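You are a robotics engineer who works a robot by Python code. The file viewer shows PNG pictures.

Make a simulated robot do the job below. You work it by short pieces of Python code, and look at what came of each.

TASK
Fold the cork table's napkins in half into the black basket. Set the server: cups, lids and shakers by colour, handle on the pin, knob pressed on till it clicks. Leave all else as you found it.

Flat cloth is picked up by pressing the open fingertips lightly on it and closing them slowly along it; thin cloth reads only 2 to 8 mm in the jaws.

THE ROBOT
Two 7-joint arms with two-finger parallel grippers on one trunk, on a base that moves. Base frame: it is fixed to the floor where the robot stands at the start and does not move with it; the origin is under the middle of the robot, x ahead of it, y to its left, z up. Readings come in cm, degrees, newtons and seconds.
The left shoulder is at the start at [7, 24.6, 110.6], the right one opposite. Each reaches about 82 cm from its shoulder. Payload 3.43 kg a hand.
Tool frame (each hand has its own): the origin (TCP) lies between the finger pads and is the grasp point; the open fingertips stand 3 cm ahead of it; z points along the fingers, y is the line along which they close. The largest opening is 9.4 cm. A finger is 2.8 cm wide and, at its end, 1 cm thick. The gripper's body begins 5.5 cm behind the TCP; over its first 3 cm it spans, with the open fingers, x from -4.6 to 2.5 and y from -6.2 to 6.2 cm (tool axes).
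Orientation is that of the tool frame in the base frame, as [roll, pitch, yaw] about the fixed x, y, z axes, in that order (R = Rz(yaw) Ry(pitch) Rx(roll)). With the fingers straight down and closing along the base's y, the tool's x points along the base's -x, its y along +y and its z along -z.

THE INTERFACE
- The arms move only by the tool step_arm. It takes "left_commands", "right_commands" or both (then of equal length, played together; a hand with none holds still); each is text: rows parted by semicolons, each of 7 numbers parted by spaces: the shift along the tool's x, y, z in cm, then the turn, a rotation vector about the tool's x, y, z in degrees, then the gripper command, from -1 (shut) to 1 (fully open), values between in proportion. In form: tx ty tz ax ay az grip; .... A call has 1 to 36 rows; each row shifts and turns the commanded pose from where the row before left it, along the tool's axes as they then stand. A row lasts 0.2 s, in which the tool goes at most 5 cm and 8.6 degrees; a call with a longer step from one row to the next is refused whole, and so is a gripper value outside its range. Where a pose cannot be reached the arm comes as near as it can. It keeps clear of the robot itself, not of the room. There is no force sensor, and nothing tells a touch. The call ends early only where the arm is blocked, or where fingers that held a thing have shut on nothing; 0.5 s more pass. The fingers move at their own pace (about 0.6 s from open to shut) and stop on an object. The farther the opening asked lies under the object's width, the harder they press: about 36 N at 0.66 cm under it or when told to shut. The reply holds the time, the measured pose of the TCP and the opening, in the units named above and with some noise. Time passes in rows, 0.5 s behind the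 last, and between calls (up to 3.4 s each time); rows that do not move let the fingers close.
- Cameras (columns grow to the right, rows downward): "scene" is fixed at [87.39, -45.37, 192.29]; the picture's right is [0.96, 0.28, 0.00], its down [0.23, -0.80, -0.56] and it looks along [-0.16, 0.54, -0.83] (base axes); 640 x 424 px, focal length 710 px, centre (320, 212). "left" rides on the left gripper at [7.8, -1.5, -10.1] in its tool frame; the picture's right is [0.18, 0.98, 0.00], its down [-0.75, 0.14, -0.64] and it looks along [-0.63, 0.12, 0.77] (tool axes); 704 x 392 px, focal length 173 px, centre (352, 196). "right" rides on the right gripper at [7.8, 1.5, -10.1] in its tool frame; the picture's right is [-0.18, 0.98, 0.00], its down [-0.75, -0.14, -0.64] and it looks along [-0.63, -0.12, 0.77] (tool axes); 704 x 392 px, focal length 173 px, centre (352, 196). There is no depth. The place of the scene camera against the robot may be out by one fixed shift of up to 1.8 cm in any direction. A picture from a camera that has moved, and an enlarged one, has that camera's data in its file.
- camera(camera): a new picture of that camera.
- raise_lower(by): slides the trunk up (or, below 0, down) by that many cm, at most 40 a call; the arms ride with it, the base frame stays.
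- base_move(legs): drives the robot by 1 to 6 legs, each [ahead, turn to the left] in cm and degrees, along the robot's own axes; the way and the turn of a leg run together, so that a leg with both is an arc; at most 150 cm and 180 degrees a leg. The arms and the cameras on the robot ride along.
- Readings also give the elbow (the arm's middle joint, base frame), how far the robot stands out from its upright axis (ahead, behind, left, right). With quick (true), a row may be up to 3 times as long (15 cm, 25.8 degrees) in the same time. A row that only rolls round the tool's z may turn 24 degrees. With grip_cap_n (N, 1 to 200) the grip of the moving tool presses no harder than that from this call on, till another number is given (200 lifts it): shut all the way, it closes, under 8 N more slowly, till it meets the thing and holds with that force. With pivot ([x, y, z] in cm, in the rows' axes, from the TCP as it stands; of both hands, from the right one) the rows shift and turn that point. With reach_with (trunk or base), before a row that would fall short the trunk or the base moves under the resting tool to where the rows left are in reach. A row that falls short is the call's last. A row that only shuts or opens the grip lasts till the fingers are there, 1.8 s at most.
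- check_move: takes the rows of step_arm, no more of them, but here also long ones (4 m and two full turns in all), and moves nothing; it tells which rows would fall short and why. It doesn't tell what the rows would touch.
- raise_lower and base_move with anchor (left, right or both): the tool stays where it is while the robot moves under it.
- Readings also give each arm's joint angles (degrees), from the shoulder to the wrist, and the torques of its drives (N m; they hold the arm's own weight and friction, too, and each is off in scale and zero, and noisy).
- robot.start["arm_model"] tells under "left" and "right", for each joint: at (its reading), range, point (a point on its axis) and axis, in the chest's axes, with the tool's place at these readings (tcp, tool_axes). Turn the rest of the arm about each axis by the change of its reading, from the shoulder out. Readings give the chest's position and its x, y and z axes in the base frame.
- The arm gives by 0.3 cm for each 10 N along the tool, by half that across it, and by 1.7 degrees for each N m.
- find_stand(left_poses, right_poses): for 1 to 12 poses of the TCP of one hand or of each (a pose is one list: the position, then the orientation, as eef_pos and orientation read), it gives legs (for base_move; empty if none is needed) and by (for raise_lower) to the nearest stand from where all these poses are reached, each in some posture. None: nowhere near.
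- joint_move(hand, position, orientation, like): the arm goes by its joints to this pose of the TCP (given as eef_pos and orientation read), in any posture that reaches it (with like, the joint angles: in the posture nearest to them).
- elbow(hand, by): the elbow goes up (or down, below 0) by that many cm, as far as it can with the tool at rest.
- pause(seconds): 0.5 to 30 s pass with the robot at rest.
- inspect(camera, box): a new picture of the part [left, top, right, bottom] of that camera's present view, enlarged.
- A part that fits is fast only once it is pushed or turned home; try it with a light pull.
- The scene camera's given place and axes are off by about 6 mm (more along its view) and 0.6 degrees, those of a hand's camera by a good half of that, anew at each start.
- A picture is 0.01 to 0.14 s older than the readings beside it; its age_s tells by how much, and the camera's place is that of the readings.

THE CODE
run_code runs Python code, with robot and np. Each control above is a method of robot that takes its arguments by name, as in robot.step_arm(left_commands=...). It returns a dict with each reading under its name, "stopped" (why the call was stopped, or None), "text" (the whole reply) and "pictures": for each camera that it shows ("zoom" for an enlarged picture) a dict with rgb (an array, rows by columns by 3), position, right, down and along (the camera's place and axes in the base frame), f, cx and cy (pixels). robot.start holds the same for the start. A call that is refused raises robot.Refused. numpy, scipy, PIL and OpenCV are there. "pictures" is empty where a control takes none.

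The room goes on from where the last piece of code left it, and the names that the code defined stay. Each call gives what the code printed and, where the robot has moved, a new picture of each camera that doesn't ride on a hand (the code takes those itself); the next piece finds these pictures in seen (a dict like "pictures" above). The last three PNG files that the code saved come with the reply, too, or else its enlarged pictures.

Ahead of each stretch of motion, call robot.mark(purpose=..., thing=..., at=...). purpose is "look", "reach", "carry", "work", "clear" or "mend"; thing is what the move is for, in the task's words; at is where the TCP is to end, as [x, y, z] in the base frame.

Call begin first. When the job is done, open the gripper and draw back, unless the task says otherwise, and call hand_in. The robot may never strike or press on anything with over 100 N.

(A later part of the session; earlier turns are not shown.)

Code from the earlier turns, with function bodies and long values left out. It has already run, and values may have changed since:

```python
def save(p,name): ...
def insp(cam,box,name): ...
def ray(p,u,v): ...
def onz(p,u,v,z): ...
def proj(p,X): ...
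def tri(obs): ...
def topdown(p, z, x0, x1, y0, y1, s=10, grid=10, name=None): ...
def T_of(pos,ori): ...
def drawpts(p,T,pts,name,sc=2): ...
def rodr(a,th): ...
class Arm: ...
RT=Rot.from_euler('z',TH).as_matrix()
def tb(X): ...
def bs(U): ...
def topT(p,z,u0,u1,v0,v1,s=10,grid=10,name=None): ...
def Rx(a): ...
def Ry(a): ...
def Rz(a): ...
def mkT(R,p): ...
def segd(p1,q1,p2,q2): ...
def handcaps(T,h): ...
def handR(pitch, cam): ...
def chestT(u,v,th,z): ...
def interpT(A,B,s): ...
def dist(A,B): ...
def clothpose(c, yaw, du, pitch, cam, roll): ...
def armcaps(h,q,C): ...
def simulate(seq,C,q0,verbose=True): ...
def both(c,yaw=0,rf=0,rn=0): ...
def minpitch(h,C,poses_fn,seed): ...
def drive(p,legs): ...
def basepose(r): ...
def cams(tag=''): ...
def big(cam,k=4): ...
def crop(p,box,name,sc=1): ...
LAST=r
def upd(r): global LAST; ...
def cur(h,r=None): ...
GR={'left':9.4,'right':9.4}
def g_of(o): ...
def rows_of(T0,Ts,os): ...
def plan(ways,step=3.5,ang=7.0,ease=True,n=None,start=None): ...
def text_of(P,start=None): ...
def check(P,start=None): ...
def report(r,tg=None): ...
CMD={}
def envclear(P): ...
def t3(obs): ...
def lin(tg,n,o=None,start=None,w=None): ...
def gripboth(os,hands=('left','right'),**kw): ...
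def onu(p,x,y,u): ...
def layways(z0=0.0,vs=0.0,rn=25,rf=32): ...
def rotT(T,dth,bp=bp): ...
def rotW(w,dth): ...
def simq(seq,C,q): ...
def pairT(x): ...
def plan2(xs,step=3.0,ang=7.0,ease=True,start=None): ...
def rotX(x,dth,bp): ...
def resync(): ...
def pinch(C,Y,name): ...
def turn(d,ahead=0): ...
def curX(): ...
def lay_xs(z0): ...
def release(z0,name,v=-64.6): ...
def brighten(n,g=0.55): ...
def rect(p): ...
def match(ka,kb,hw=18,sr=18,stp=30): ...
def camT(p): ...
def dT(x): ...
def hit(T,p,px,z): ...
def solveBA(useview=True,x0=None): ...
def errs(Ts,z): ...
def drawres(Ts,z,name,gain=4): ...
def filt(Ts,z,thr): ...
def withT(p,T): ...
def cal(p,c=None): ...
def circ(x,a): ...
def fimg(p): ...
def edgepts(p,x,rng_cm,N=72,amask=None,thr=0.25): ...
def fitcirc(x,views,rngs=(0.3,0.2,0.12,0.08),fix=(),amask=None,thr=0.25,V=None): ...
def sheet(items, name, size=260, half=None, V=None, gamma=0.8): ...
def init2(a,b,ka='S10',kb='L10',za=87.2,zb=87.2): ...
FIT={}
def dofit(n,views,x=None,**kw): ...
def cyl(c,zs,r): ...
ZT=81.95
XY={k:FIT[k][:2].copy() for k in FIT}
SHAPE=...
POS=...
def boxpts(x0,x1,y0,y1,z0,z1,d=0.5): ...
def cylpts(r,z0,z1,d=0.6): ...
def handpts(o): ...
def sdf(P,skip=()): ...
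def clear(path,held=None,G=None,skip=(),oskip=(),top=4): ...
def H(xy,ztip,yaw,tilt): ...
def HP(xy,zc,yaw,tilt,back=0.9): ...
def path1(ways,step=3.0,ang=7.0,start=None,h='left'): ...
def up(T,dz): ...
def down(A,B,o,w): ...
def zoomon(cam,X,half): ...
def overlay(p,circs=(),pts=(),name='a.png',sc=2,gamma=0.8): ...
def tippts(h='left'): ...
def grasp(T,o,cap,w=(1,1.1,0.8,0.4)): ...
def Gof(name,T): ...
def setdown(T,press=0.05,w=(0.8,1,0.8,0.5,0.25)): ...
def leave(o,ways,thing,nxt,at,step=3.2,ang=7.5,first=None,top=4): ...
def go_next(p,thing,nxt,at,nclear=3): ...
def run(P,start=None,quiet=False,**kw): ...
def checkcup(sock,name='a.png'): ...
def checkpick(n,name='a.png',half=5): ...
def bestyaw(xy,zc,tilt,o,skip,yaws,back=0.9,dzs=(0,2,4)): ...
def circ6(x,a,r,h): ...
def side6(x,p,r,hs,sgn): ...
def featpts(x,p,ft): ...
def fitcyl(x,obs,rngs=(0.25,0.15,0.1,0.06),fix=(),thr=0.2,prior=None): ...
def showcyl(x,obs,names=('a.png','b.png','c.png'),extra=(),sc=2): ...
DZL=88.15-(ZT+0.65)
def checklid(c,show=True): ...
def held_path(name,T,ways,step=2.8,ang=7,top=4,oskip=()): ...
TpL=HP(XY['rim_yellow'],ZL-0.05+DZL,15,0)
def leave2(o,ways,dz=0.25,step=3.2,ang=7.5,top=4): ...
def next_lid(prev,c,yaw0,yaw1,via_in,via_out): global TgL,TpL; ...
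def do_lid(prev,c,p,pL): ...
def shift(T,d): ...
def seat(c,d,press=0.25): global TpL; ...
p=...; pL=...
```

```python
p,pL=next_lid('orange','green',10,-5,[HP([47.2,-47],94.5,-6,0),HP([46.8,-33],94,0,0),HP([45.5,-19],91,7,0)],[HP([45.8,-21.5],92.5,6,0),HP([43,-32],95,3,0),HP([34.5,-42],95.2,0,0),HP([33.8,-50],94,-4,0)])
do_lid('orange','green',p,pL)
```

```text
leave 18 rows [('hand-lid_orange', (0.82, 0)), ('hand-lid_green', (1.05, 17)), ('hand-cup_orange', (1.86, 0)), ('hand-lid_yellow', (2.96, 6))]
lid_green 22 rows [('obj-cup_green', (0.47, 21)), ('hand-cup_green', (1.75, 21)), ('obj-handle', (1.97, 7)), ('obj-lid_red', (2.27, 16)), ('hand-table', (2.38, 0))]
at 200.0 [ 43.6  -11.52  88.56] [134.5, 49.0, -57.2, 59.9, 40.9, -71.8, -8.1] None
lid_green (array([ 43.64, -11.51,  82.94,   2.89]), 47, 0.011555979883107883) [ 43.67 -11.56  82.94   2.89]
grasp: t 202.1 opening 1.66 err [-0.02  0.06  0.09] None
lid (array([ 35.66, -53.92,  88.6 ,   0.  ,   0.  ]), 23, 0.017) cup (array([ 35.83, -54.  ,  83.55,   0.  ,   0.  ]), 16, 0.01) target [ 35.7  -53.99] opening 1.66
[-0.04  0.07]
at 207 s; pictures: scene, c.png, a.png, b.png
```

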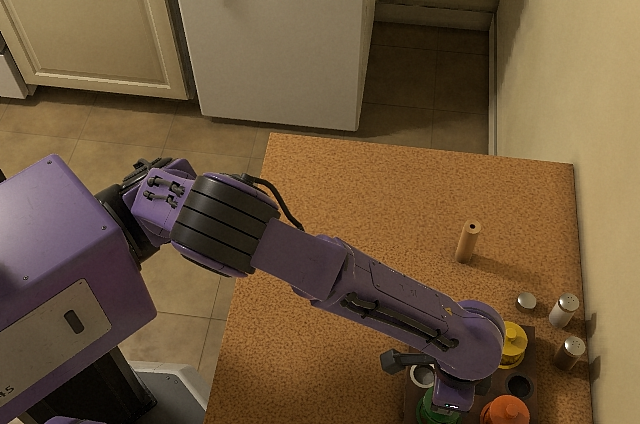

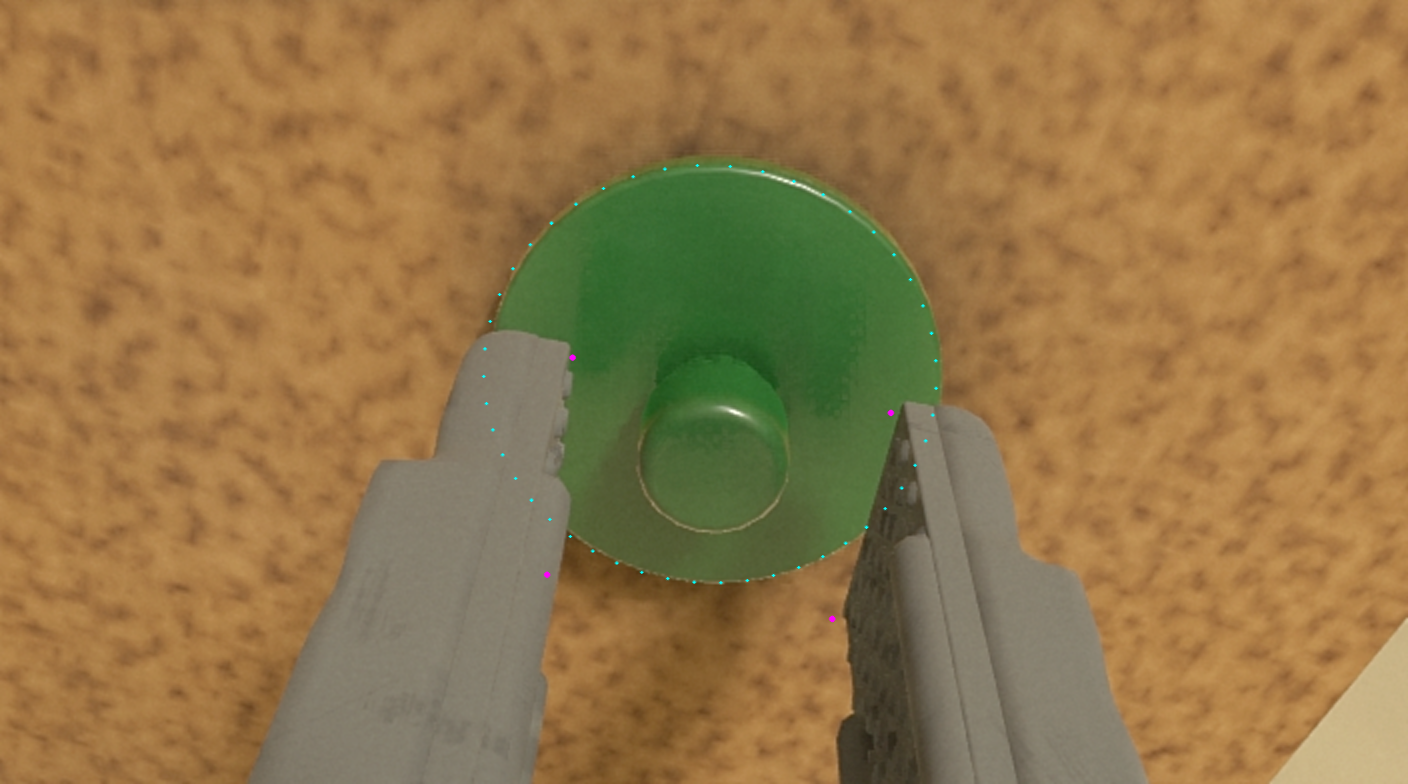

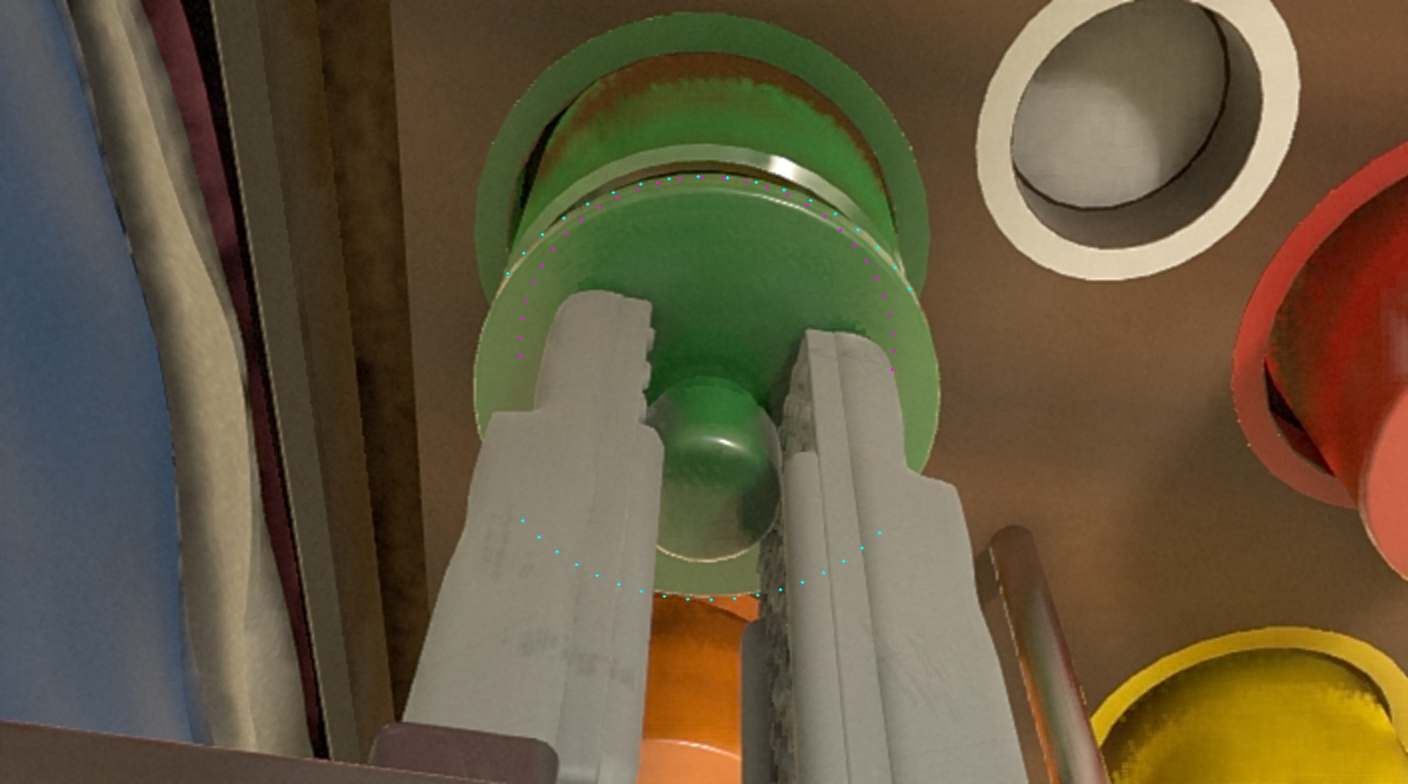

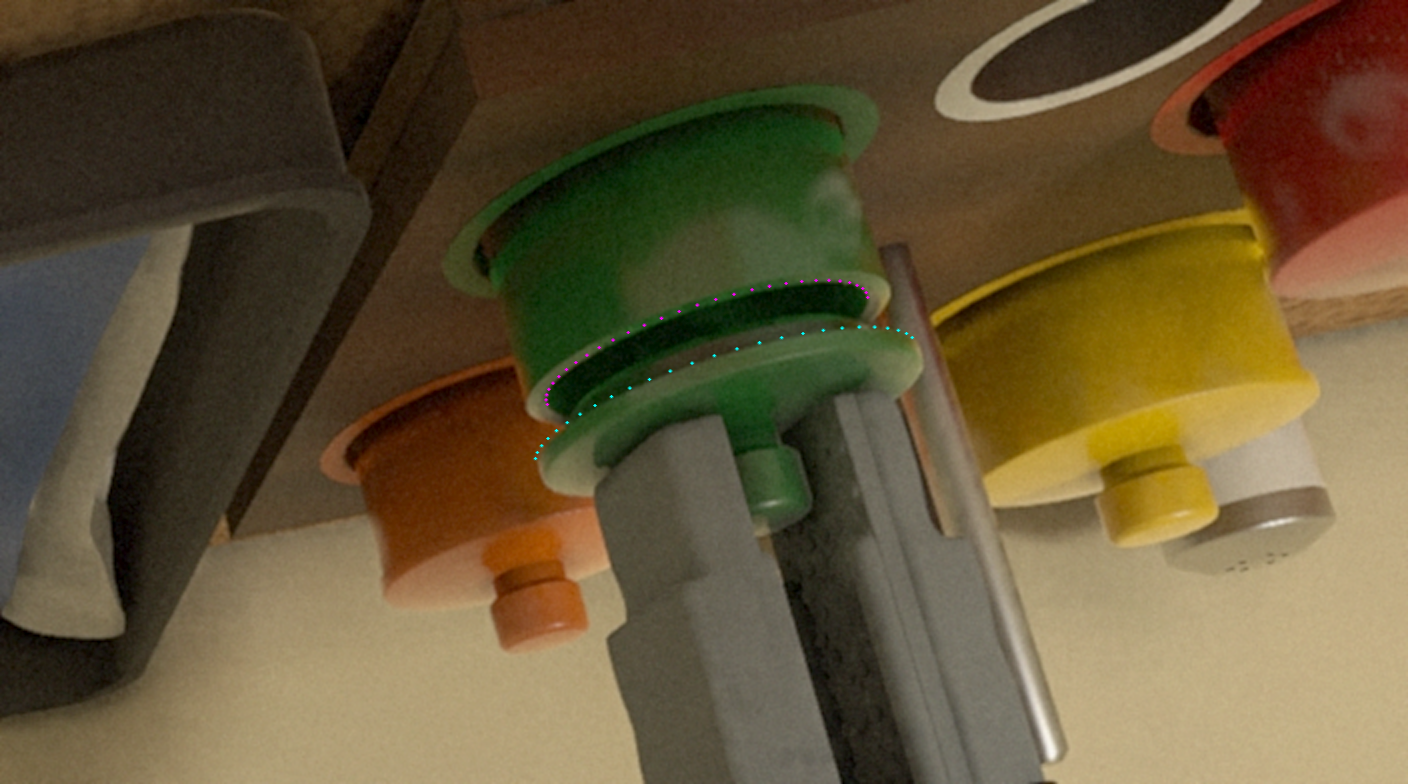

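```python
e=seat('green',[0.03,-0.04])
POS['lid_green']=np.array([*XY['rim_green'],ZT+DZL])
DZS=83.52-ZT
for zc in [87.0]:
  for n,s in [('sh_white','sock_white'),('sh_black','sock_black')]:
    print(n,zc);bestyaw(XY[n],zc,12,4.6,(n,'table'),range(-30,31,15),dzs=(0,2))
    print(s);bestyaw(XY[s],zc+DZS,12,4.0,(n,'table','server'),range(-90,91,15),dzs=(0,1,2))
```

```text
seat err [-0.03  0.01  0.25] 1.66
sh_white 87.0
-30 [('hand-wall', 0.53), ('hand-sh_black', 2.0), ('hand-server', 2.23)]
-15 [('hand-wall', 1.2), ('hand-sh_black', 1.6), ('hand-server', 2.67)]
0 [('hand-wall', 1.59), ('hand-sh_black', 1.77), ('hand-server', 3.42)]
15 [('hand-wall', 1.2), ('hand-sh_black', 1.63), ('hand-knob', 2.91)]
30 [('hand-wall', 0.53), ('hand-sh_black', 1.36), ('hand-knob', 2.43)]
sock_white
-90 [('hand-pin', 0.72), ('hand-lid_green', 1.44), ('hand-cup_green', 1.58)]
-75 [('hand-lid_red', 0.9), ('hand-pin', 0.99), ('hand-cup_red', 1.14)]
-60 [('hand-lid_red', 0.42), ('hand-cup_red', 0.61), ('hand-lid_green', 2.07)]
-45 [('hand-lid_red', 0.23), ('hand-cup_red', 0.42), ('hand-lid_green', 1.51)]
-30 [('hand-lid_red', 0.47), ('hand-cup_red', 0.61), ('hand-lid_green', 0.78)]
-15 [('hand-lid_green', 0.26), ('hand-cup_green', 0.4), ('hand-lid_red', 0.5)]
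0 [('hand-lid_green', 0.16), ('hand-lid_red', 0.2), ('hand-cup_green', 0.3)]
15 [('hand-lid_red', 0.25), ('hand-cup_red', 0.39), ('hand-lid_green', 0.45)]
30 [('hand-lid_green', 0.47), ('hand-cup_green', 0.61), ('hand-lid_red', 0.72)]
45 [('hand-lid_green', 0.22), ('hand-cup_green', 0.39), ('hand-lid_red', 1.45)]
60 [('hand-lid_green', 0.35), ('hand-cup_green', 0.54), ('hand-lid_red', 2.02)]
75 [('hand-lid_green', 0.8), ('hand-pin', 1.0), ('hand-cup_green', 1.04)]
90 [('hand-pin', 0.72), ('hand-lid_green', 1.49), ('hand-lid_red', 1.54)]
sh_black 87.0
-30 [('hand-wall', 0.07), ('hand-sh_white', 1.46), ('hand-server', 2.44)]
-15 [('hand-wall', 0.74), ('hand-sh_white', 1.43), ('hand-server', 3.08)]
0 [('hand-wall', 1.13), ('hand-sh_white', 1.77), ('hand-pin', 3.07)]
15 [('hand-wall', 0.74), ('hand-sh_white', 1.64), ('hand-pin', 2.41)]
30 [('hand-wall', 0.07), ('hand-sh_white', 1.74), ('hand-server', 2.44)]
sock_black
-90 [('hand-pin', 0.72), ('hand-lid_orange', 1.54), ('hand-lid_yellow', 1.65)]
-75 [('hand-pin', 0.36), ('hand-lid_orange', 0.81), ('hand-cup_orange', 0.95)]
-60 [('hand-pin', -0.35), ('hand-lid_orange', 0.31), ('hand-cup_orange', 0.45)]
-45 [('hand-lid_orange', 0.23), ('hand-cup_orange', 0.37), ('hand-pin', 0.53)]
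-30 [('hand-lid_orange', 0.53), ('hand-cup_orange', 0.67), ('hand-lid_yellow', 0.86)]
-15 [('hand-lid_yellow', 0.46), ('hand-lid_orange', 0.53), ('hand-cup_yellow', 0.64)]
0 [('hand-lid_orange', 0.28), ('hand-lid_yellow', 0.34), ('hand-cup_orange', 0.46)]
15 [('hand-lid_orange', 0.44), ('hand-lid_yellow', 0.59), ('hand-cup_orange', 0.62)]
30 [('hand-lid_yellow', 0.56), ('hand-cup_yellow', 0.71), ('hand-lid_orange', 0.87)]
45 [('hand-lid_yellow', 0.27), ('hand-cup_yellow', 0.41), ('hand-pin', 0.57)]
60 [('hand-pin', -0.39), ('hand-lid_yellow', 0.38), ('hand-cup_yellow', 0.52)]
75 [('hand-pin', 0.35), ('hand-lid_yellow', 0.89), ('hand-cup_yellow', 1.03)]
90 [('hand-pin', 0.72), ('hand-lid_orange', 1.57), ('hand-lid_yellow', 1.62)]
at 208 s; pictures: scene
```

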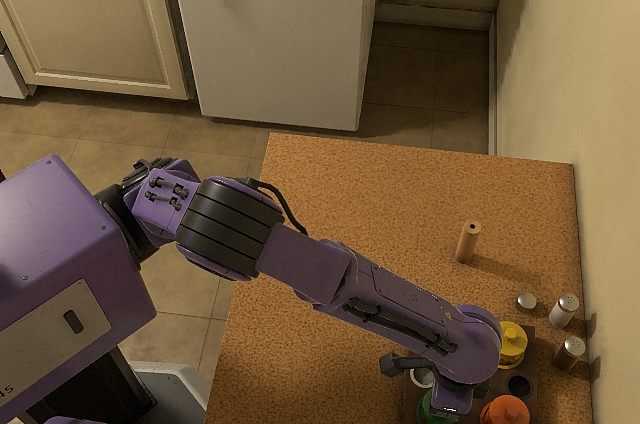

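```python
ZSH=87.2
TgS=HP(XY['sh_black'],ZSH,0,12);TpS=HP(XY['sock_black'],ZSH+DZS,-27,12)
p=leave2(3.5,[(up(CMD['left'],3.0),3.5),(HP([44,-55],95,-4,5),4),(HP([52,-49],94,-2,10),4.6),(up(TgS,4.6),4.6),(up(TgS,3.2),4.6)])
print(robot.check_move(**text_of({'left':p+[(TgS,4.6)]},dict(CMD)))['text'])
pS=held_path('sh_black',TgS,[up(TgS,3.3),HP([52.3,-46.8],ZSH+4.6,-15,12),up(TpS,3.0),up(TpS,2.1)],top=6,step=2.4)
print(clear([(up(TpS,dz),3.9) for dz in(0,1,2)],skip=('sh_black',)))
r=go_next(p,'green lid','black shaker',TgS)
FIT['sh_black']=np.array([*XY['sh_black'],88.5,1.58]);FIT['sh_white']=np.array([*XY['sh_white'],88.5,1.58])
d=checkpick('sh_black',half=5)
```

```text
leave 12 rows [('hand-lid_green', (0.79, 0)), ('hand-sh_black', (0.81, 11)), ('hand-wall', (1.13, 10)), ('hand-cup_green', (1.89, 0))]
every row is in reach
sh_black 9 rows [('obj-server', (0.67, 8)), ('hand-wall', (1.13, 0)), ('hand-lid_yellow', (1.69, 8)), ('hand-lid_orange', (1.74, 8)), ('obj-lid_orange', (1.99, 7)), ('obj-lid_yellow', (2.04, 8))]
[('hand-lid_orange', (0.61, 0)), ('hand-cup_orange', (0.76, 0)), ('hand-lid_yellow', (0.87, 0)), ('hand-cup_yellow', (1.09, 0))]
at 211.9 [ 55.07 -41.72  92.48] [119.6, 20.4, -40.6, 56.8, 47.9, -64.4, 7.7] None
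sh_black (array([ 55.49, -41.8 ,  88.5 ,   1.58]), 62, 0.009329336865692893) [ 55.55 -41.75  88.5    1.58]
at 212 s; pictures: scene, a.png
```

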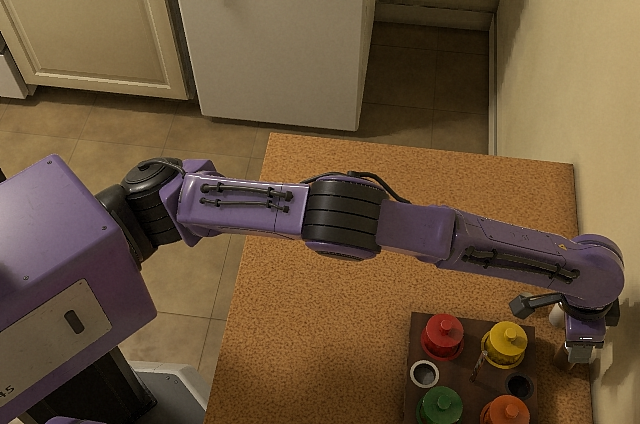

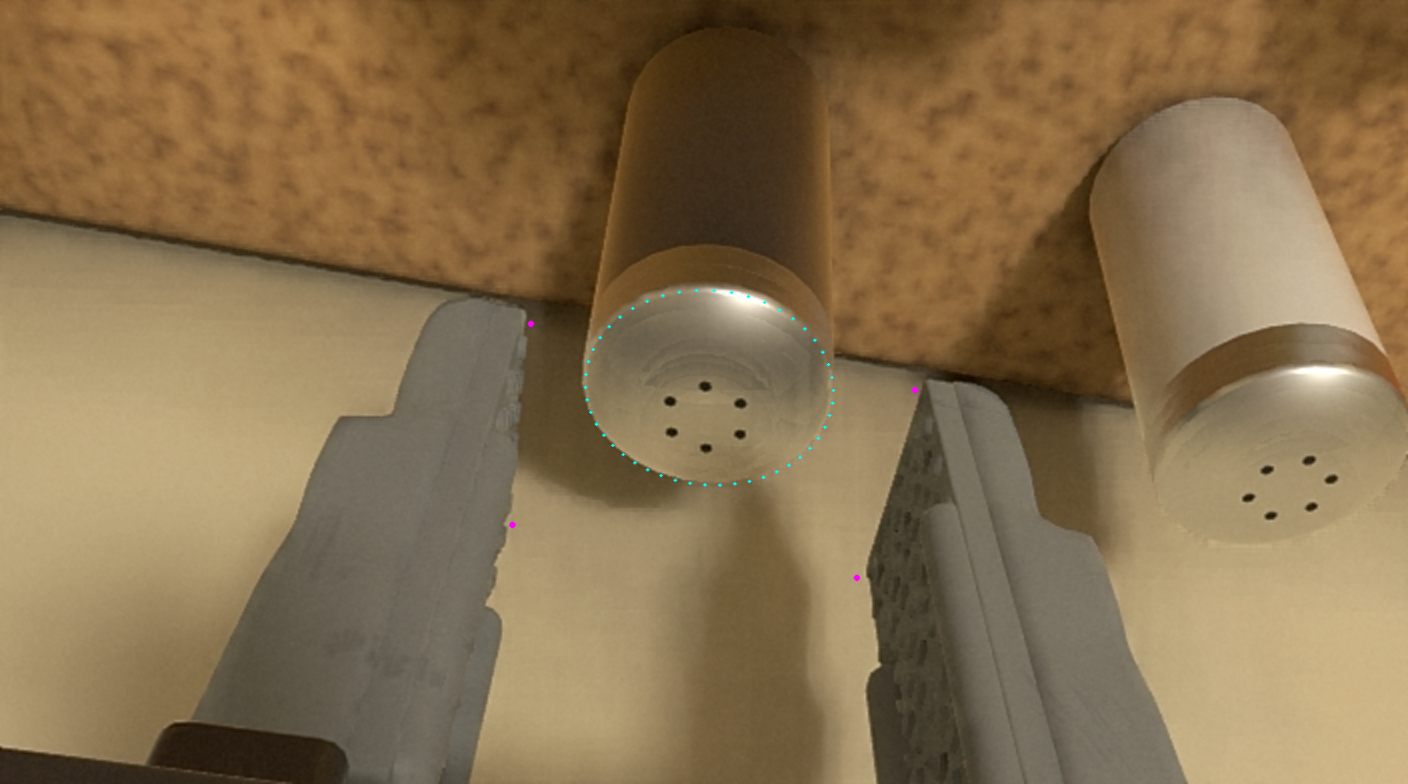

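```python
r=grasp(TgS,4.6,26)
assert 2.8<r['left_opening']<3.4
robot.mark(purpose='carry',thing='black shaker',at=list(map(float,TpS[:3,3])))
r=run({'left':pS},start=dict(CMD),quiet=True)
def checksh(sock):
    xy=XY[sock];x0=[*xy,83.52+2.1,0,0]
    zL=zoomon('left',[*xy,87.5],5);zR=zoomon('right',[*xy,88],4);zS=zoomon('scene',[*xy,87],4)
    fts=[('c',1.55,0.05,-60,60),('s',1.56,0.4,3.6,1),('s',1.56,0.4,3.6,-1)]
    obs=[(zL,fts+[('c',1.58,5.75,-50,50)]),(zR,fts),(zS,fts)]
    print('L',fitcyl(x0,obs[:1],fix=(2,),rngs=(0.2,0.12,0.08),thr=0.1,prior=[1,1,1,2,2]))
    x=fitcyl(x0,obs,fix=(2,),rngs=(0.2,0.12,0.08),thr=0.1,prior=[1,1,1,2,2]);print('all',x,'target',xy,'opening',LAST['left_opening'])
    print('socket seen',fitcyl([*xy,84.95,0,0],[(zL,[('c',1.74,0,-70,70)])],fix=(2,3,4),rngs=(0.15,0.1),thr=0.1))
    showcyl(x[0],obs,extra=[([*xy,84.95,0,0],[('c',1.74,0,-120,120)])])
    return x[0]
x=checksh('sock_black')
```

```text
grasp: t 214.1 opening 3.11 err [-0.01  0.01  0.04] None
L (array([ 47.65, -48.1 ,  85.62,  -0.23,  -0.32]), 70, 0.013)
all (array([ 47.68, -48.08,  85.62,   0.1 ,  -0.55]), 144, 0.019) target [ 47.77 -48.05] opening 3.1
socket seen (array([ 47.72, -48.08,  84.95,   0.  ,   0.  ]), 23, 0.01)
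at 216 s; pictures: scene, a.png, b.png, c.png
```

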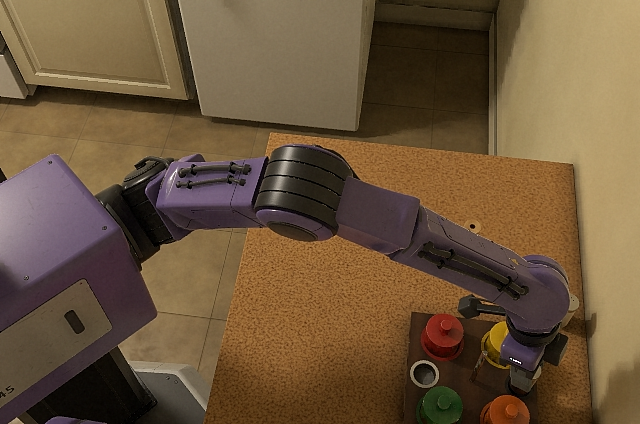

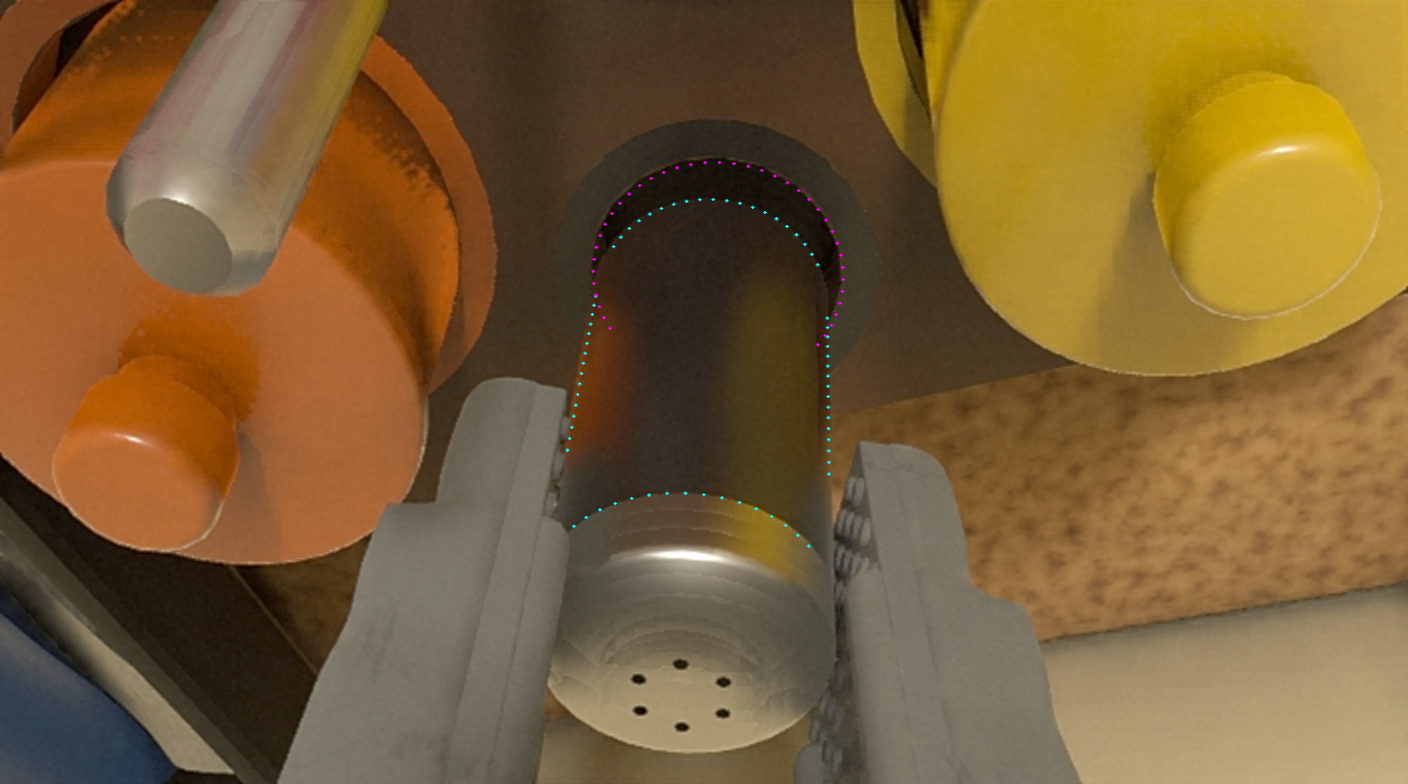

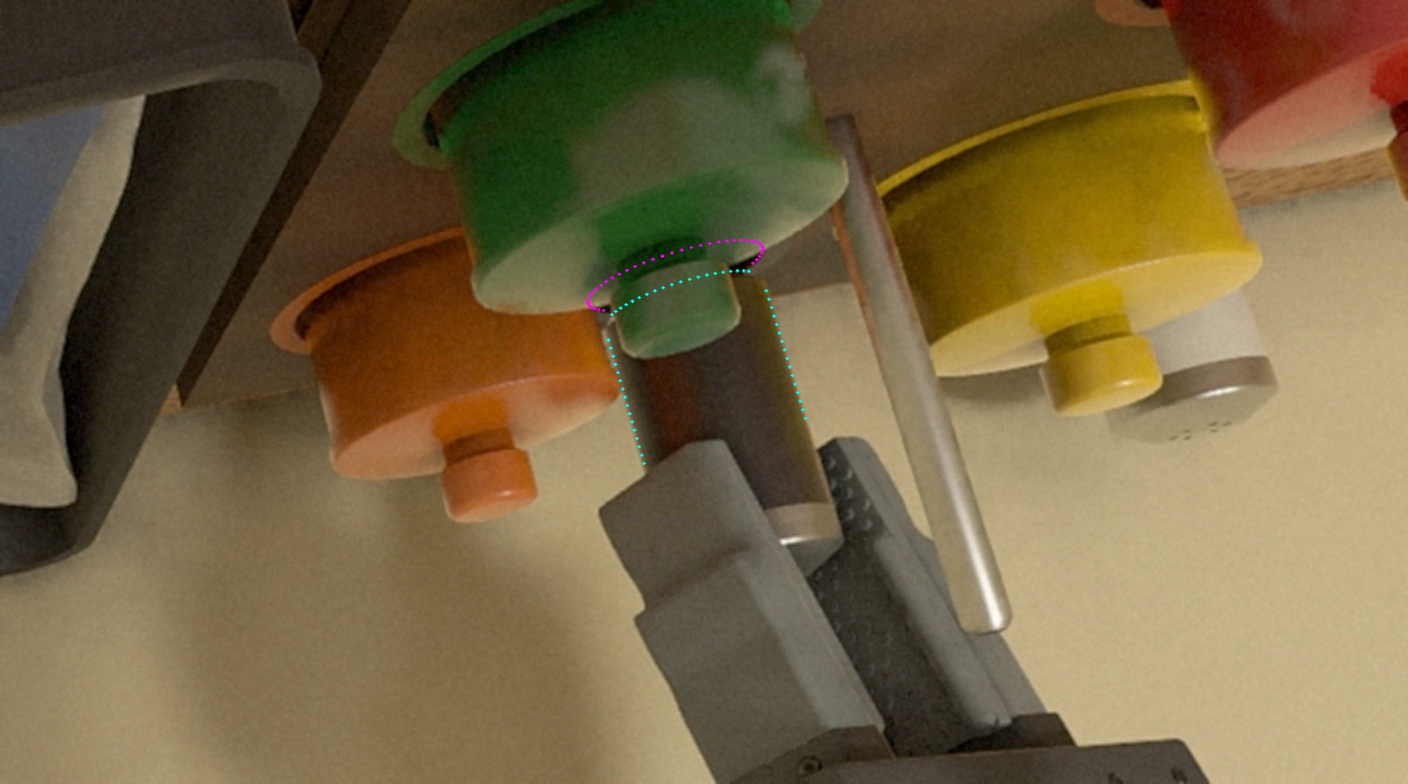

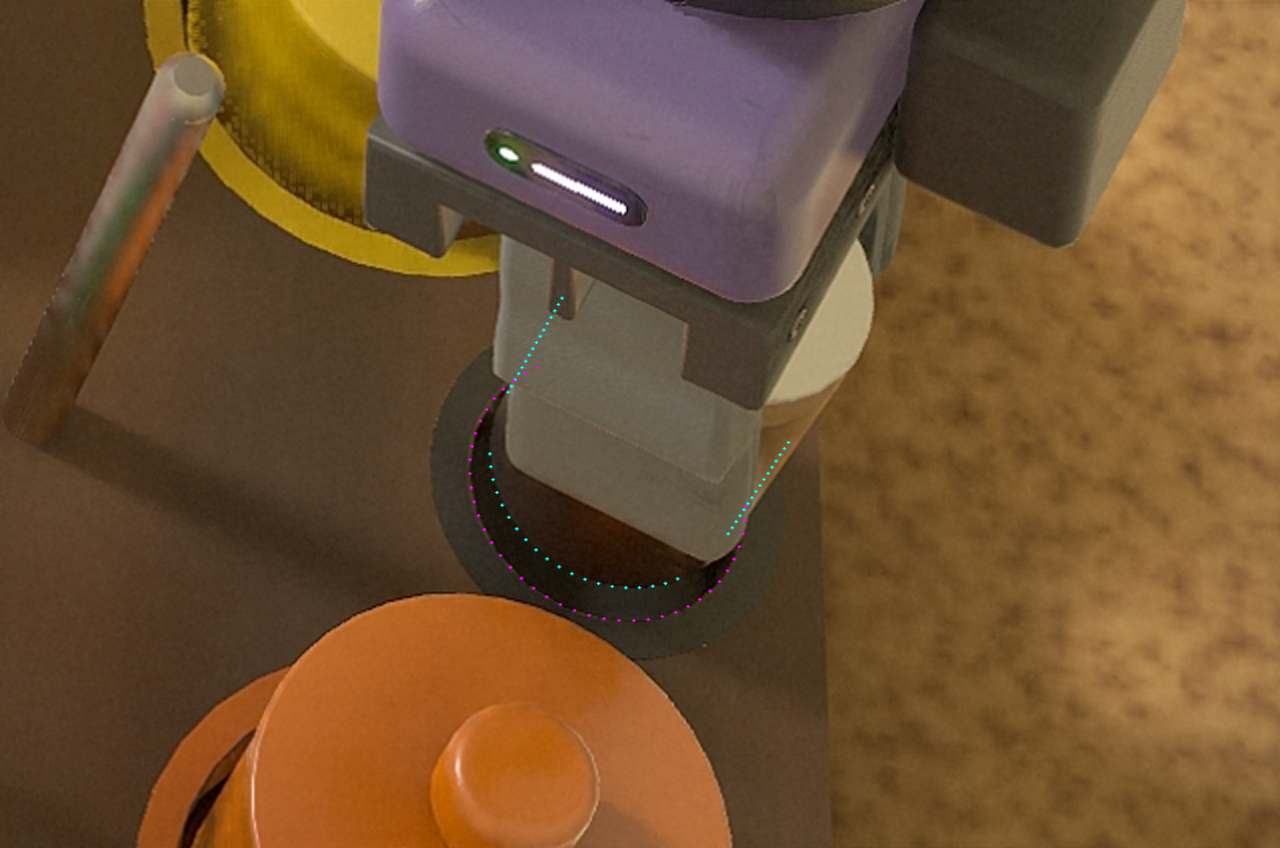

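```python
def insert(T,d,press=0.08,h0=1.7):
    T=shift(T,d);Tt=up(T,-press)
    p=[(up(T,h0),0)]+down(up(T,h0),Tt,0,[1,1,0.7,0.35])
    r=run({'left':p},start=dict(CMD),quiet=True)
    e=(cur('left')[:3,3]-Tt[:3,3])@RT;print('insert err',e,r['left_opening'])
    return e
e=insert(TpS,[0.07,0.02])
assert e[2]<0.3
POS['sh_black']=np.array([*XY['sock_black'],83.52])
TgS=HP(XY['sh_white']+[-0.03,0],ZSH,0,12);POS['sh_white'][0]-=0.03
TpS=HP(XY['sock_white'],ZSH+DZS,-25,12)
p=leave2(3.9,[(up(CMD['left'],3.6),3.9),(HP([52,-40],93.5,-12,12),4.4),(up(TgS,4.6),4.6),(up(TgS,3.2),4.6)],dz=0.05,step=3)
r=go_next(p,'black shaker','white shaker',TgS)
d=checkpick('sh_white',half=5)
pS=held_path('sh_white',TgS,[up(TgS,3.5),HP([47,-33.5],ZSH+8.5,-8,12),HP([37.5,-37.5],ZSH+10.5,-15,12),HP([32.8,-45.5],ZSH+10,-23,12),up(TpS,6),up(TpS,2.1)],top=6,step=2.8)
print(clear([(up(TpS,dz),3.9) for dz in(0,1,2)],skip=('sh_white',)))
```

```text
insert err [0.01 0.   0.16] 3.1
leave 10 rows [('hand-sh_black', (0.3, 0)), ('hand-lid_orange', (0.78, 0)), ('hand-sh_white', (0.81, 9)), ('hand-cup_orange', (1.09, 0))]
at 220.8 [ 54.61 -34.16  92.47] [123.6, 27.5, -42.8, 58.5, 45.4, -63.3, 0.0] None
sh_white (array([ 55.05, -34.22,  88.5 ,   1.58]), 69, 0.012366648545101366) [ 55.09 -34.18  88.5    1.58]
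sh_white 17 rows [('obj-server', (0.67, 16)), ('hand-lid_red', (1.56, 16)), ('hand-wall', (1.62, 0)), ('obj-lid_red', (1.82, 11)), ('obj-lid_green', (1.92, 16)), ('hand-cup_red', (1.93, 16))]
[('hand-lid_red', (0.58, 0)), ('hand-lid_green', (0.59, 0)), ('hand-cup_red', (0.72, 0)), ('hand-cup_green', (0.73, 0))]
at 221 s; pictures: scene, a.png
```

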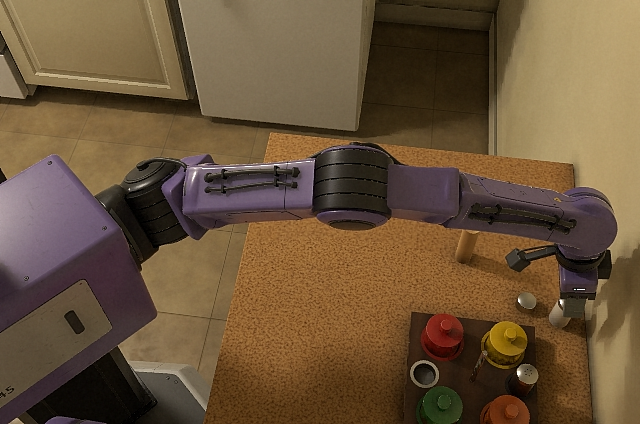

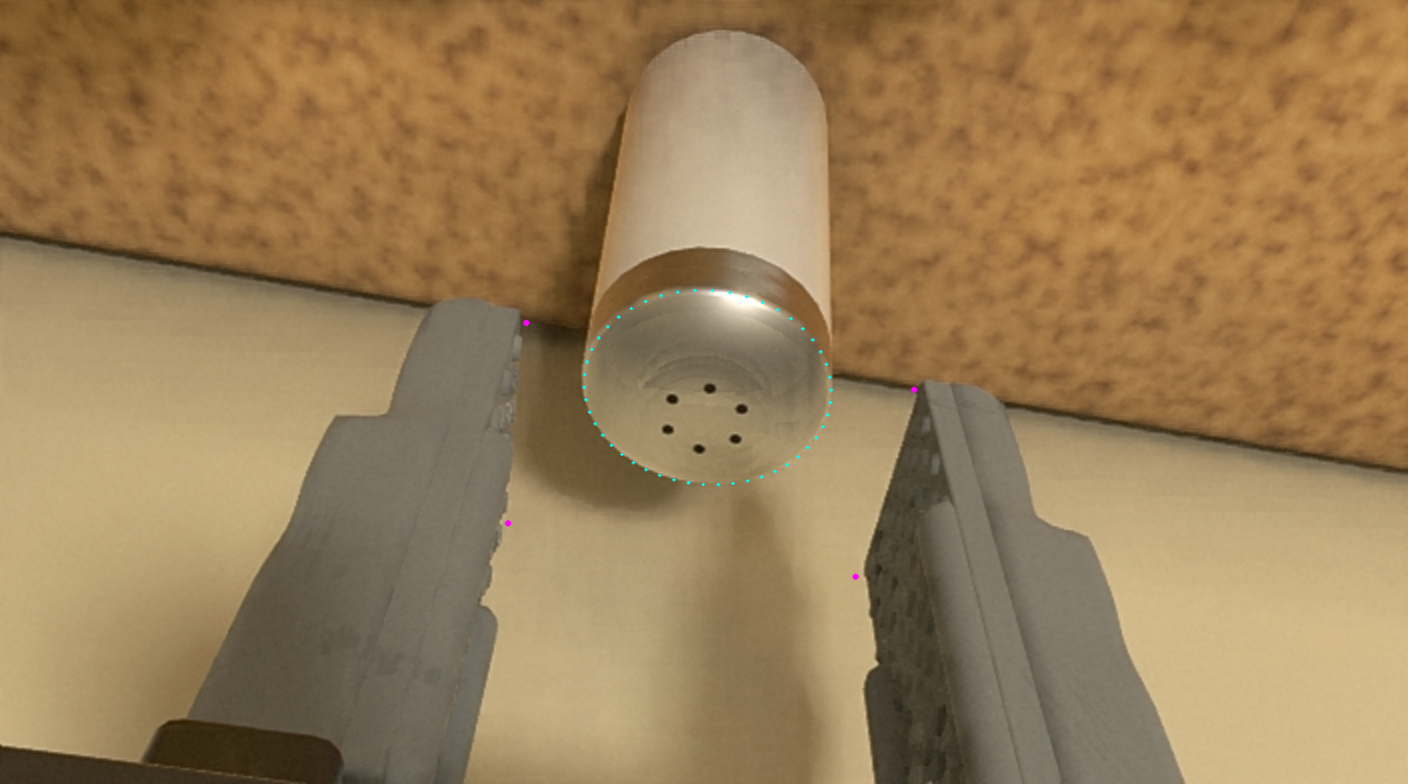

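```python
r=grasp(TgS,4.6,26)
assert 2.8<r['left_opening']<3.4
robot.mark(purpose='carry',thing='white shaker',at=list(map(float,TpS[:3,3])))
r=run({'left':pS},start=dict(CMD),quiet=True)
x=checksh('sock_white')
```

```text
grasp: t 223.2 opening 3.11 err [-0.   -0.01 -0.  ] None
L (array([ 33.13, -48.13,  85.62,   0.28,  -0.37]), 73, 0.015)
all (array([ 33.16, -48.11,  85.62,   0.39,  -0.63]), 151, 0.022) target [ 33.17 -48.09] opening 3.11
socket seen (array([ 33.09, -48.09,  84.95,   0.  ,   0.  ]), 23, 0.006)
at 227 s; pictures: scene, a.png, b.png, c.png
```

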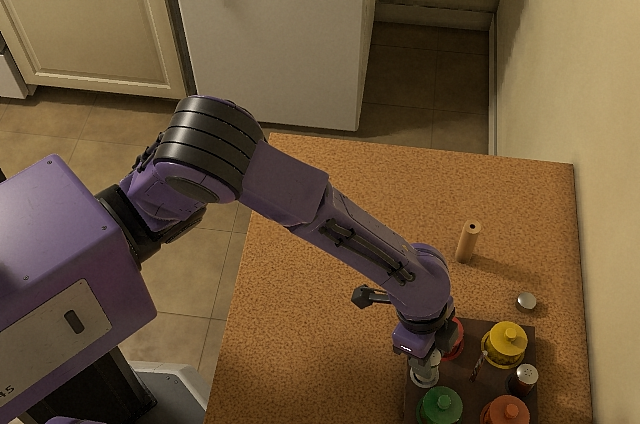

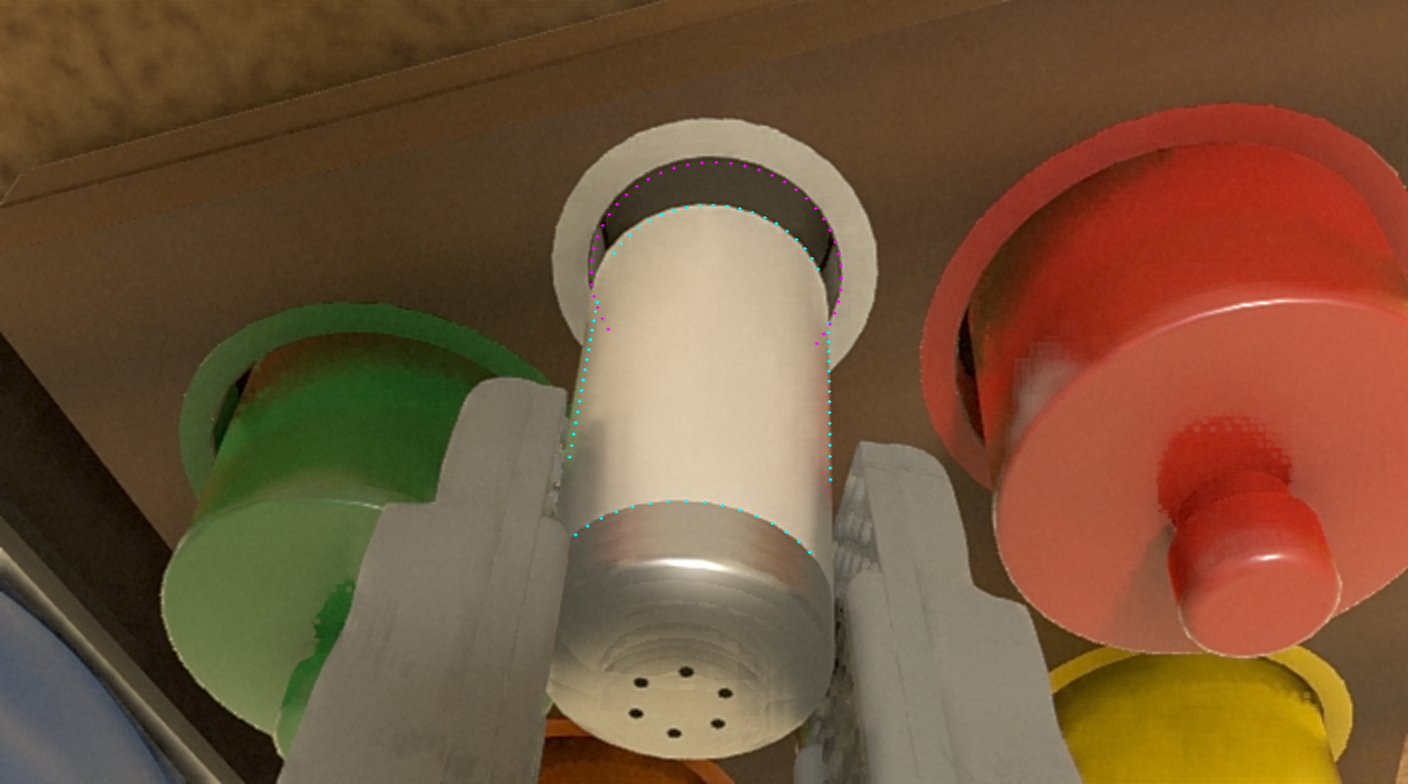

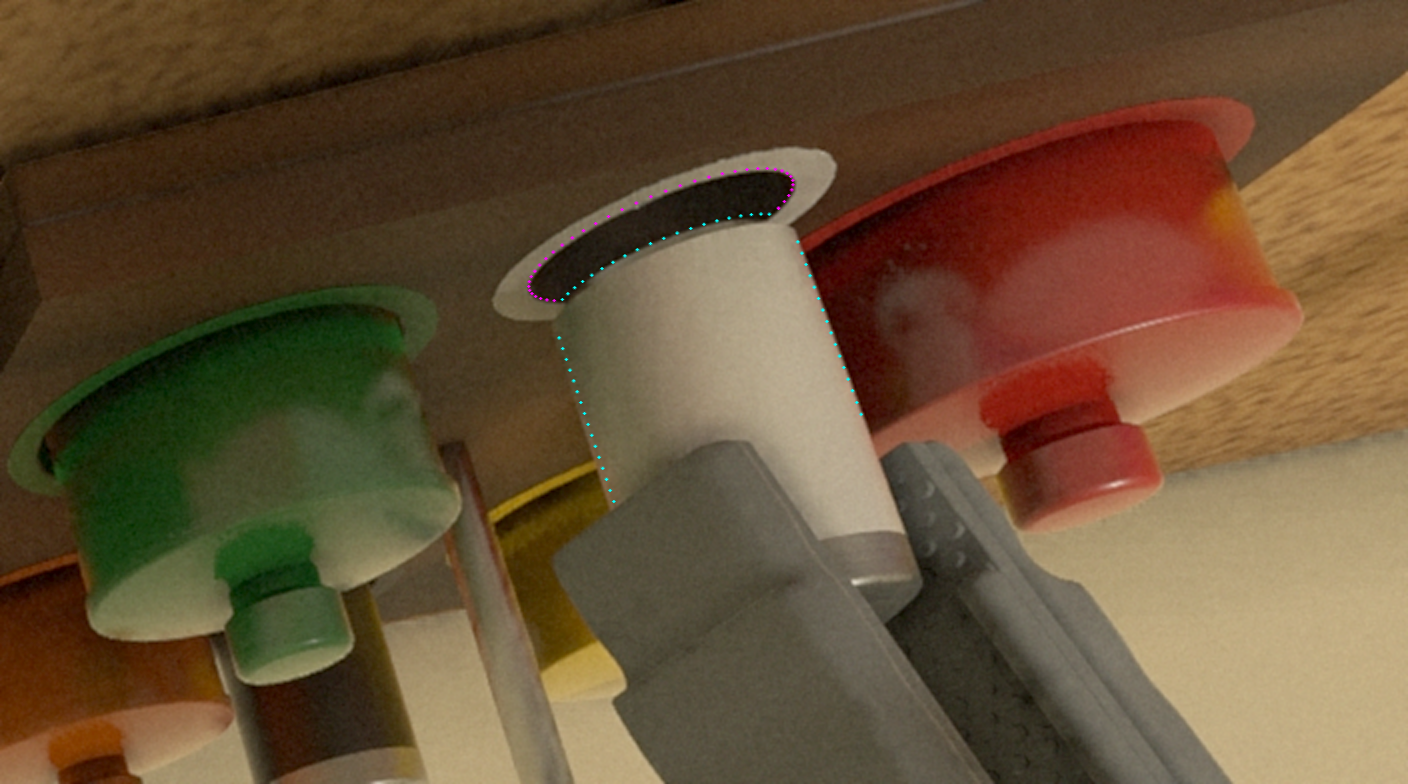

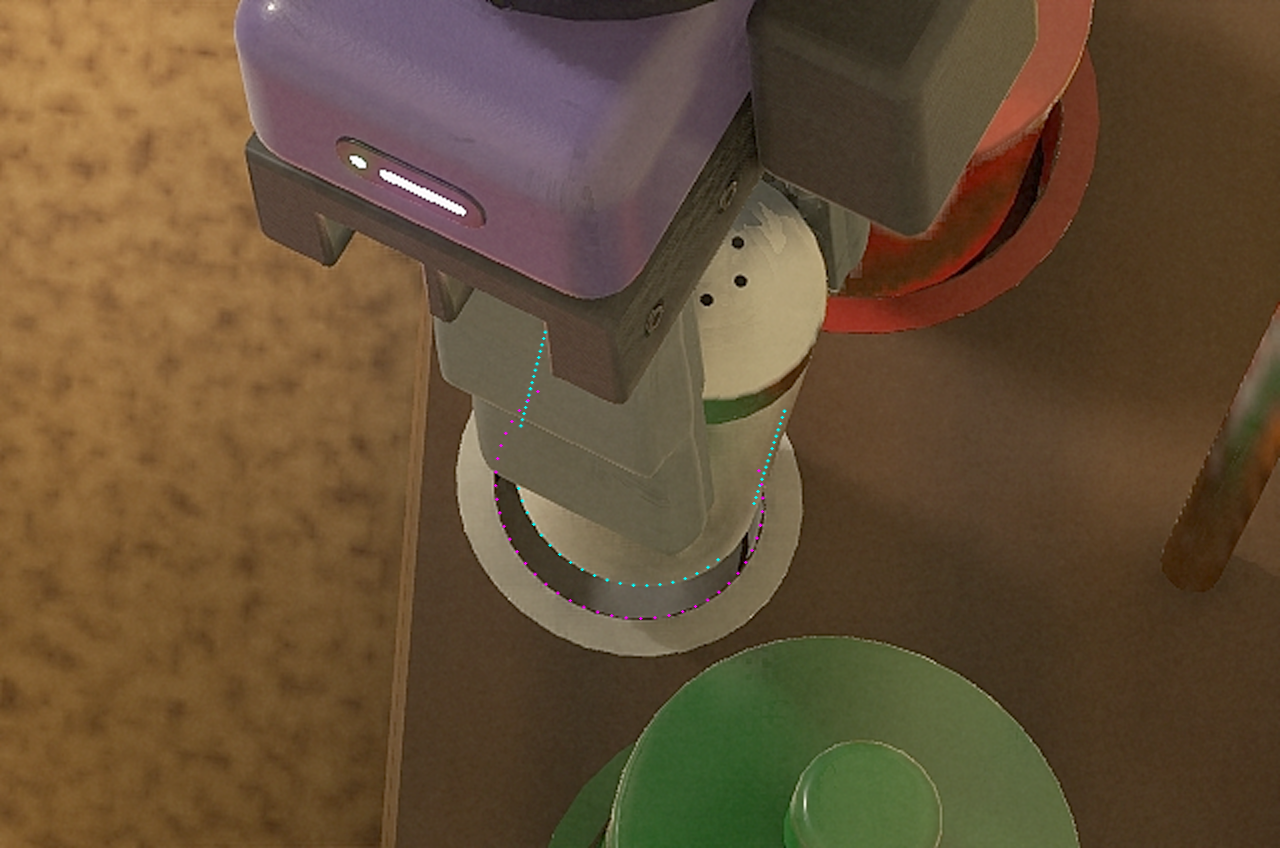

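```python
print(tb(CMD['left'][:3,3]), GR)
print({k:np.round(v,2) for k,v in POS.items()})
print(SHAPE)
print(FIT)
```

```text
[ 32.77 -47.91  92.92] {'left': 0.0, 'right': np.float64(4.0)}
{'cup_red': array([ 35.52, -42.1 ,  83.55]), 'cup_orange': array([ 45.29, -54.05,  83.55]), 'cup_green': array([ 35.7 , -53.99,  83.55]), 'cup_yellow': array([ 45.36, -41.98,  83.55]), 'lid_red': array([ 35.52, -42.1 ,  87.5 ]), 'lid_orange': array([ 45.29, -54.05,  87.5 ]), 'lid_green': array([ 35.7 , -53.99,  87.5 ]), 'lid_yellow': array([ 45.36, -41.98,  87.5 ]), 'sh_white': array([ 55.06, -34.18,  81.95]), 'sh_black': array([ 47.77, -48.05,  83.52]), 'handle': array([ 38.9 , -24.18,  81.95]), 'knob': array([ 49.62, -32.25,  81.95]), 'pin': array([ 40.47, -48.08,  81.95])}
{'cup': [(2.76, 0, 4.6)], 'lid': [(2.9, 0, 1.0), (0.92, 1, 2.95)], 'sh': [(1.6, 0, 7.1)], 'handle': [(1.4, 0, 10)], 'knob': [(1.56, 0, 1.8)], 'pin': [(0.4, 0, 14)]}
{'cup_red': array([52.46, -9.86, 86.54,  2.48]), 'cup_orange': array([ 54.92, -24.53,  86.54,   2.48]), 'cup_green': array([ 43.13, -32.68,  86.54,   2.48]), 'cup_yellow': array([ 31.52, -10.6 ,  87.18,   2.47]), 'sock_yellow': array([ 45.25, -42.06,  84.95,   2.95]), 'sock_red': array([ 35.65, -42.09,  84.95,   2.94]), 'sock_orange': array([ 45.29, -54.06,  84.96,   2.94]), 'sock_green': array([ 35.69, -54.09,  84.96,   2.93]), 'sock_white': array([ 33.17, -48.09,  84.97,   1.75]), 'sock_black': array([ 47.77, -48.05,  84.94,   1.72]), 'lid_green': array([ 43.67, -11.56,  82.94,   2.89]), 'lid_orange': array([ 32.39, -20.39,  82.95,   2.89]), 'lid_yellow': array([ 33.94, -31.02,  82.94,   2.9 ]), 'lid_red': array([ 46.59, -20.93,  82.93,   2.88]), 'handle': array([ 38.9 , -24.18,  91.94,   0.46]), 'knob': array([ 49.63, -32.25,  83.67,   1.55]), 'pin':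 array([ 40.47, -48.09,  95.79,   0.36]), 'floor_orange': array([ 45.29, -54.06,  83.57,   2.83]), 'floor_white': array([ 33.17, -48.09,  83.49,   1.68]), 'capw': array([ 55.11, -34.17,  88.49,   1.58]), 'capb': array([ 55.54, -41.74,  88.51,   1.6 ]), 'handle_o': array([ 38.89, -24.18,  91.94,   1.4 ]), 'rim_red': array([ 35.52, -42.1 ,  88.15,   2.48]), 'rim_yellow': array([ 45.36, -41.98,  88.15,   2.48]), 'rim_green': array([ 35.7 , -53.99,  88.15,   2.48]), 'rim_orange': array([ 45.29, -54.05,  88.15,   2.48]), 'sh_black': array([ 55.55, -41.75,  88.5 ,   1.58]), 'sh_white': array([ 55.09, -34.18,  88.5 ,   1.58])}
at 227 s; pictures: none, as the robot has not moved
```

```python
robot.mark(purpose='carry',thing='white shaker',at=list(map(float,TpS[:3,3])))
e=insert(TpS,[0,0.02])
POS['sh_white']=np.array([*XY['sock_white'],83.52])
z=zoomon('left',[*XY['sock_white'],86],7);overlay(z,[FIT['sock_white']],tippts(),name='a.png')
print(XY['handle'] if 'handle' in XY else None)
bestyaw(POS['handle'][:2],89.3,0,5.5,('handle',),[-60,-45,-30,-15,0,15,30])
bestyaw(POS['pin'][:2],92.3,0,5.0,('handle','pin'),[-60,-45,-30,-15,0,15,30])
bestyaw(POS['knob'][:2],83.1,0,5.5,('knob','handle'),[-60,-45,-30,-15,0,15,30])
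```

```text
insert err [-0.02 -0.04  0.1 ] 3.11
[ 38.9  -24.18]
-60 [('hand-table', 6.45), ('hand-knob', 10.57), ('hand-server', 10.7)]
-45 [('hand-table', 6.45), ('hand-server', 10.18), ('hand-lid_red', 10.85)]
-30 [('hand-table', 6.45), ('hand-server', 9.89), ('hand-lid_red', 10.59)]
-15 [('hand-table', 6.45), ('hand-server', 9.86), ('hand-knob', 10.63)]
0 [('hand-table', 6.45), ('hand-knob', 9.88), ('hand-server', 10.05)]
15 [('hand-table', 6.45), ('hand-knob', 9.36), ('hand-server', 9.86)]
30 [('hand-table', 6.45), ('hand-knob', 9.14), ('hand-server', 9.89)]
-60 [('hand-sh_black', 2.15), ('hand-sh_white', 2.16), ('hand-lid_green', 3.04)]
-45 [('hand-sh_black', 2.62), ('hand-sh_white', 2.63), ('hand-lid_green', 3.12)]
-30 [('hand-lid_green', 3.1), ('hand-lid_yellow', 3.19), ('hand-sh_black', 3.4)]
-15 [('hand-lid_green', 3.04), ('hand-lid_yellow', 3.12), ('hand-cup_green', 3.42)]
0 [('hand-lid_green', 3.15), ('hand-lid_orange', 3.19), ('hand-lid_red', 3.23)]
15 [('hand-lid_orange', 3.07), ('hand-lid_red', 3.1), ('hand-cup_orange', 3.45)]
30 [('hand-lid_orange', 3.13), ('hand-lid_red', 3.16), ('hand-sh_white', 3.42)]
-60 [('hand-table', 0.25), ('hand-server', 1.53), ('hand-lid_yellow', 2.63)]
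-45 [('hand-table', 0.25), ('hand-server', 0.8), ('hand-lid_yellow', 2.38)]
-30 [('hand-table', 0.25), ('hand-server', 0.37), ('hand-lid_yellow', 2.59)]
-15 [('hand-table', 0.25), ('hand-server', 0.27), ('hand-lid_yellow', 2.56)]
0 [('hand-table', 0.25), ('hand-server', 0.5), ('hand-lid_yellow', 2.38)]
15 [('hand-table', 0.25), ('hand-server', 0.27), ('hand-lid_yellow', 2.72)]
30 [('hand-table', 0.25), ('hand-server', 0.38), ('hand-lid_yellow', 3.77)]
at 228 s; pictures: scene, a.png
```

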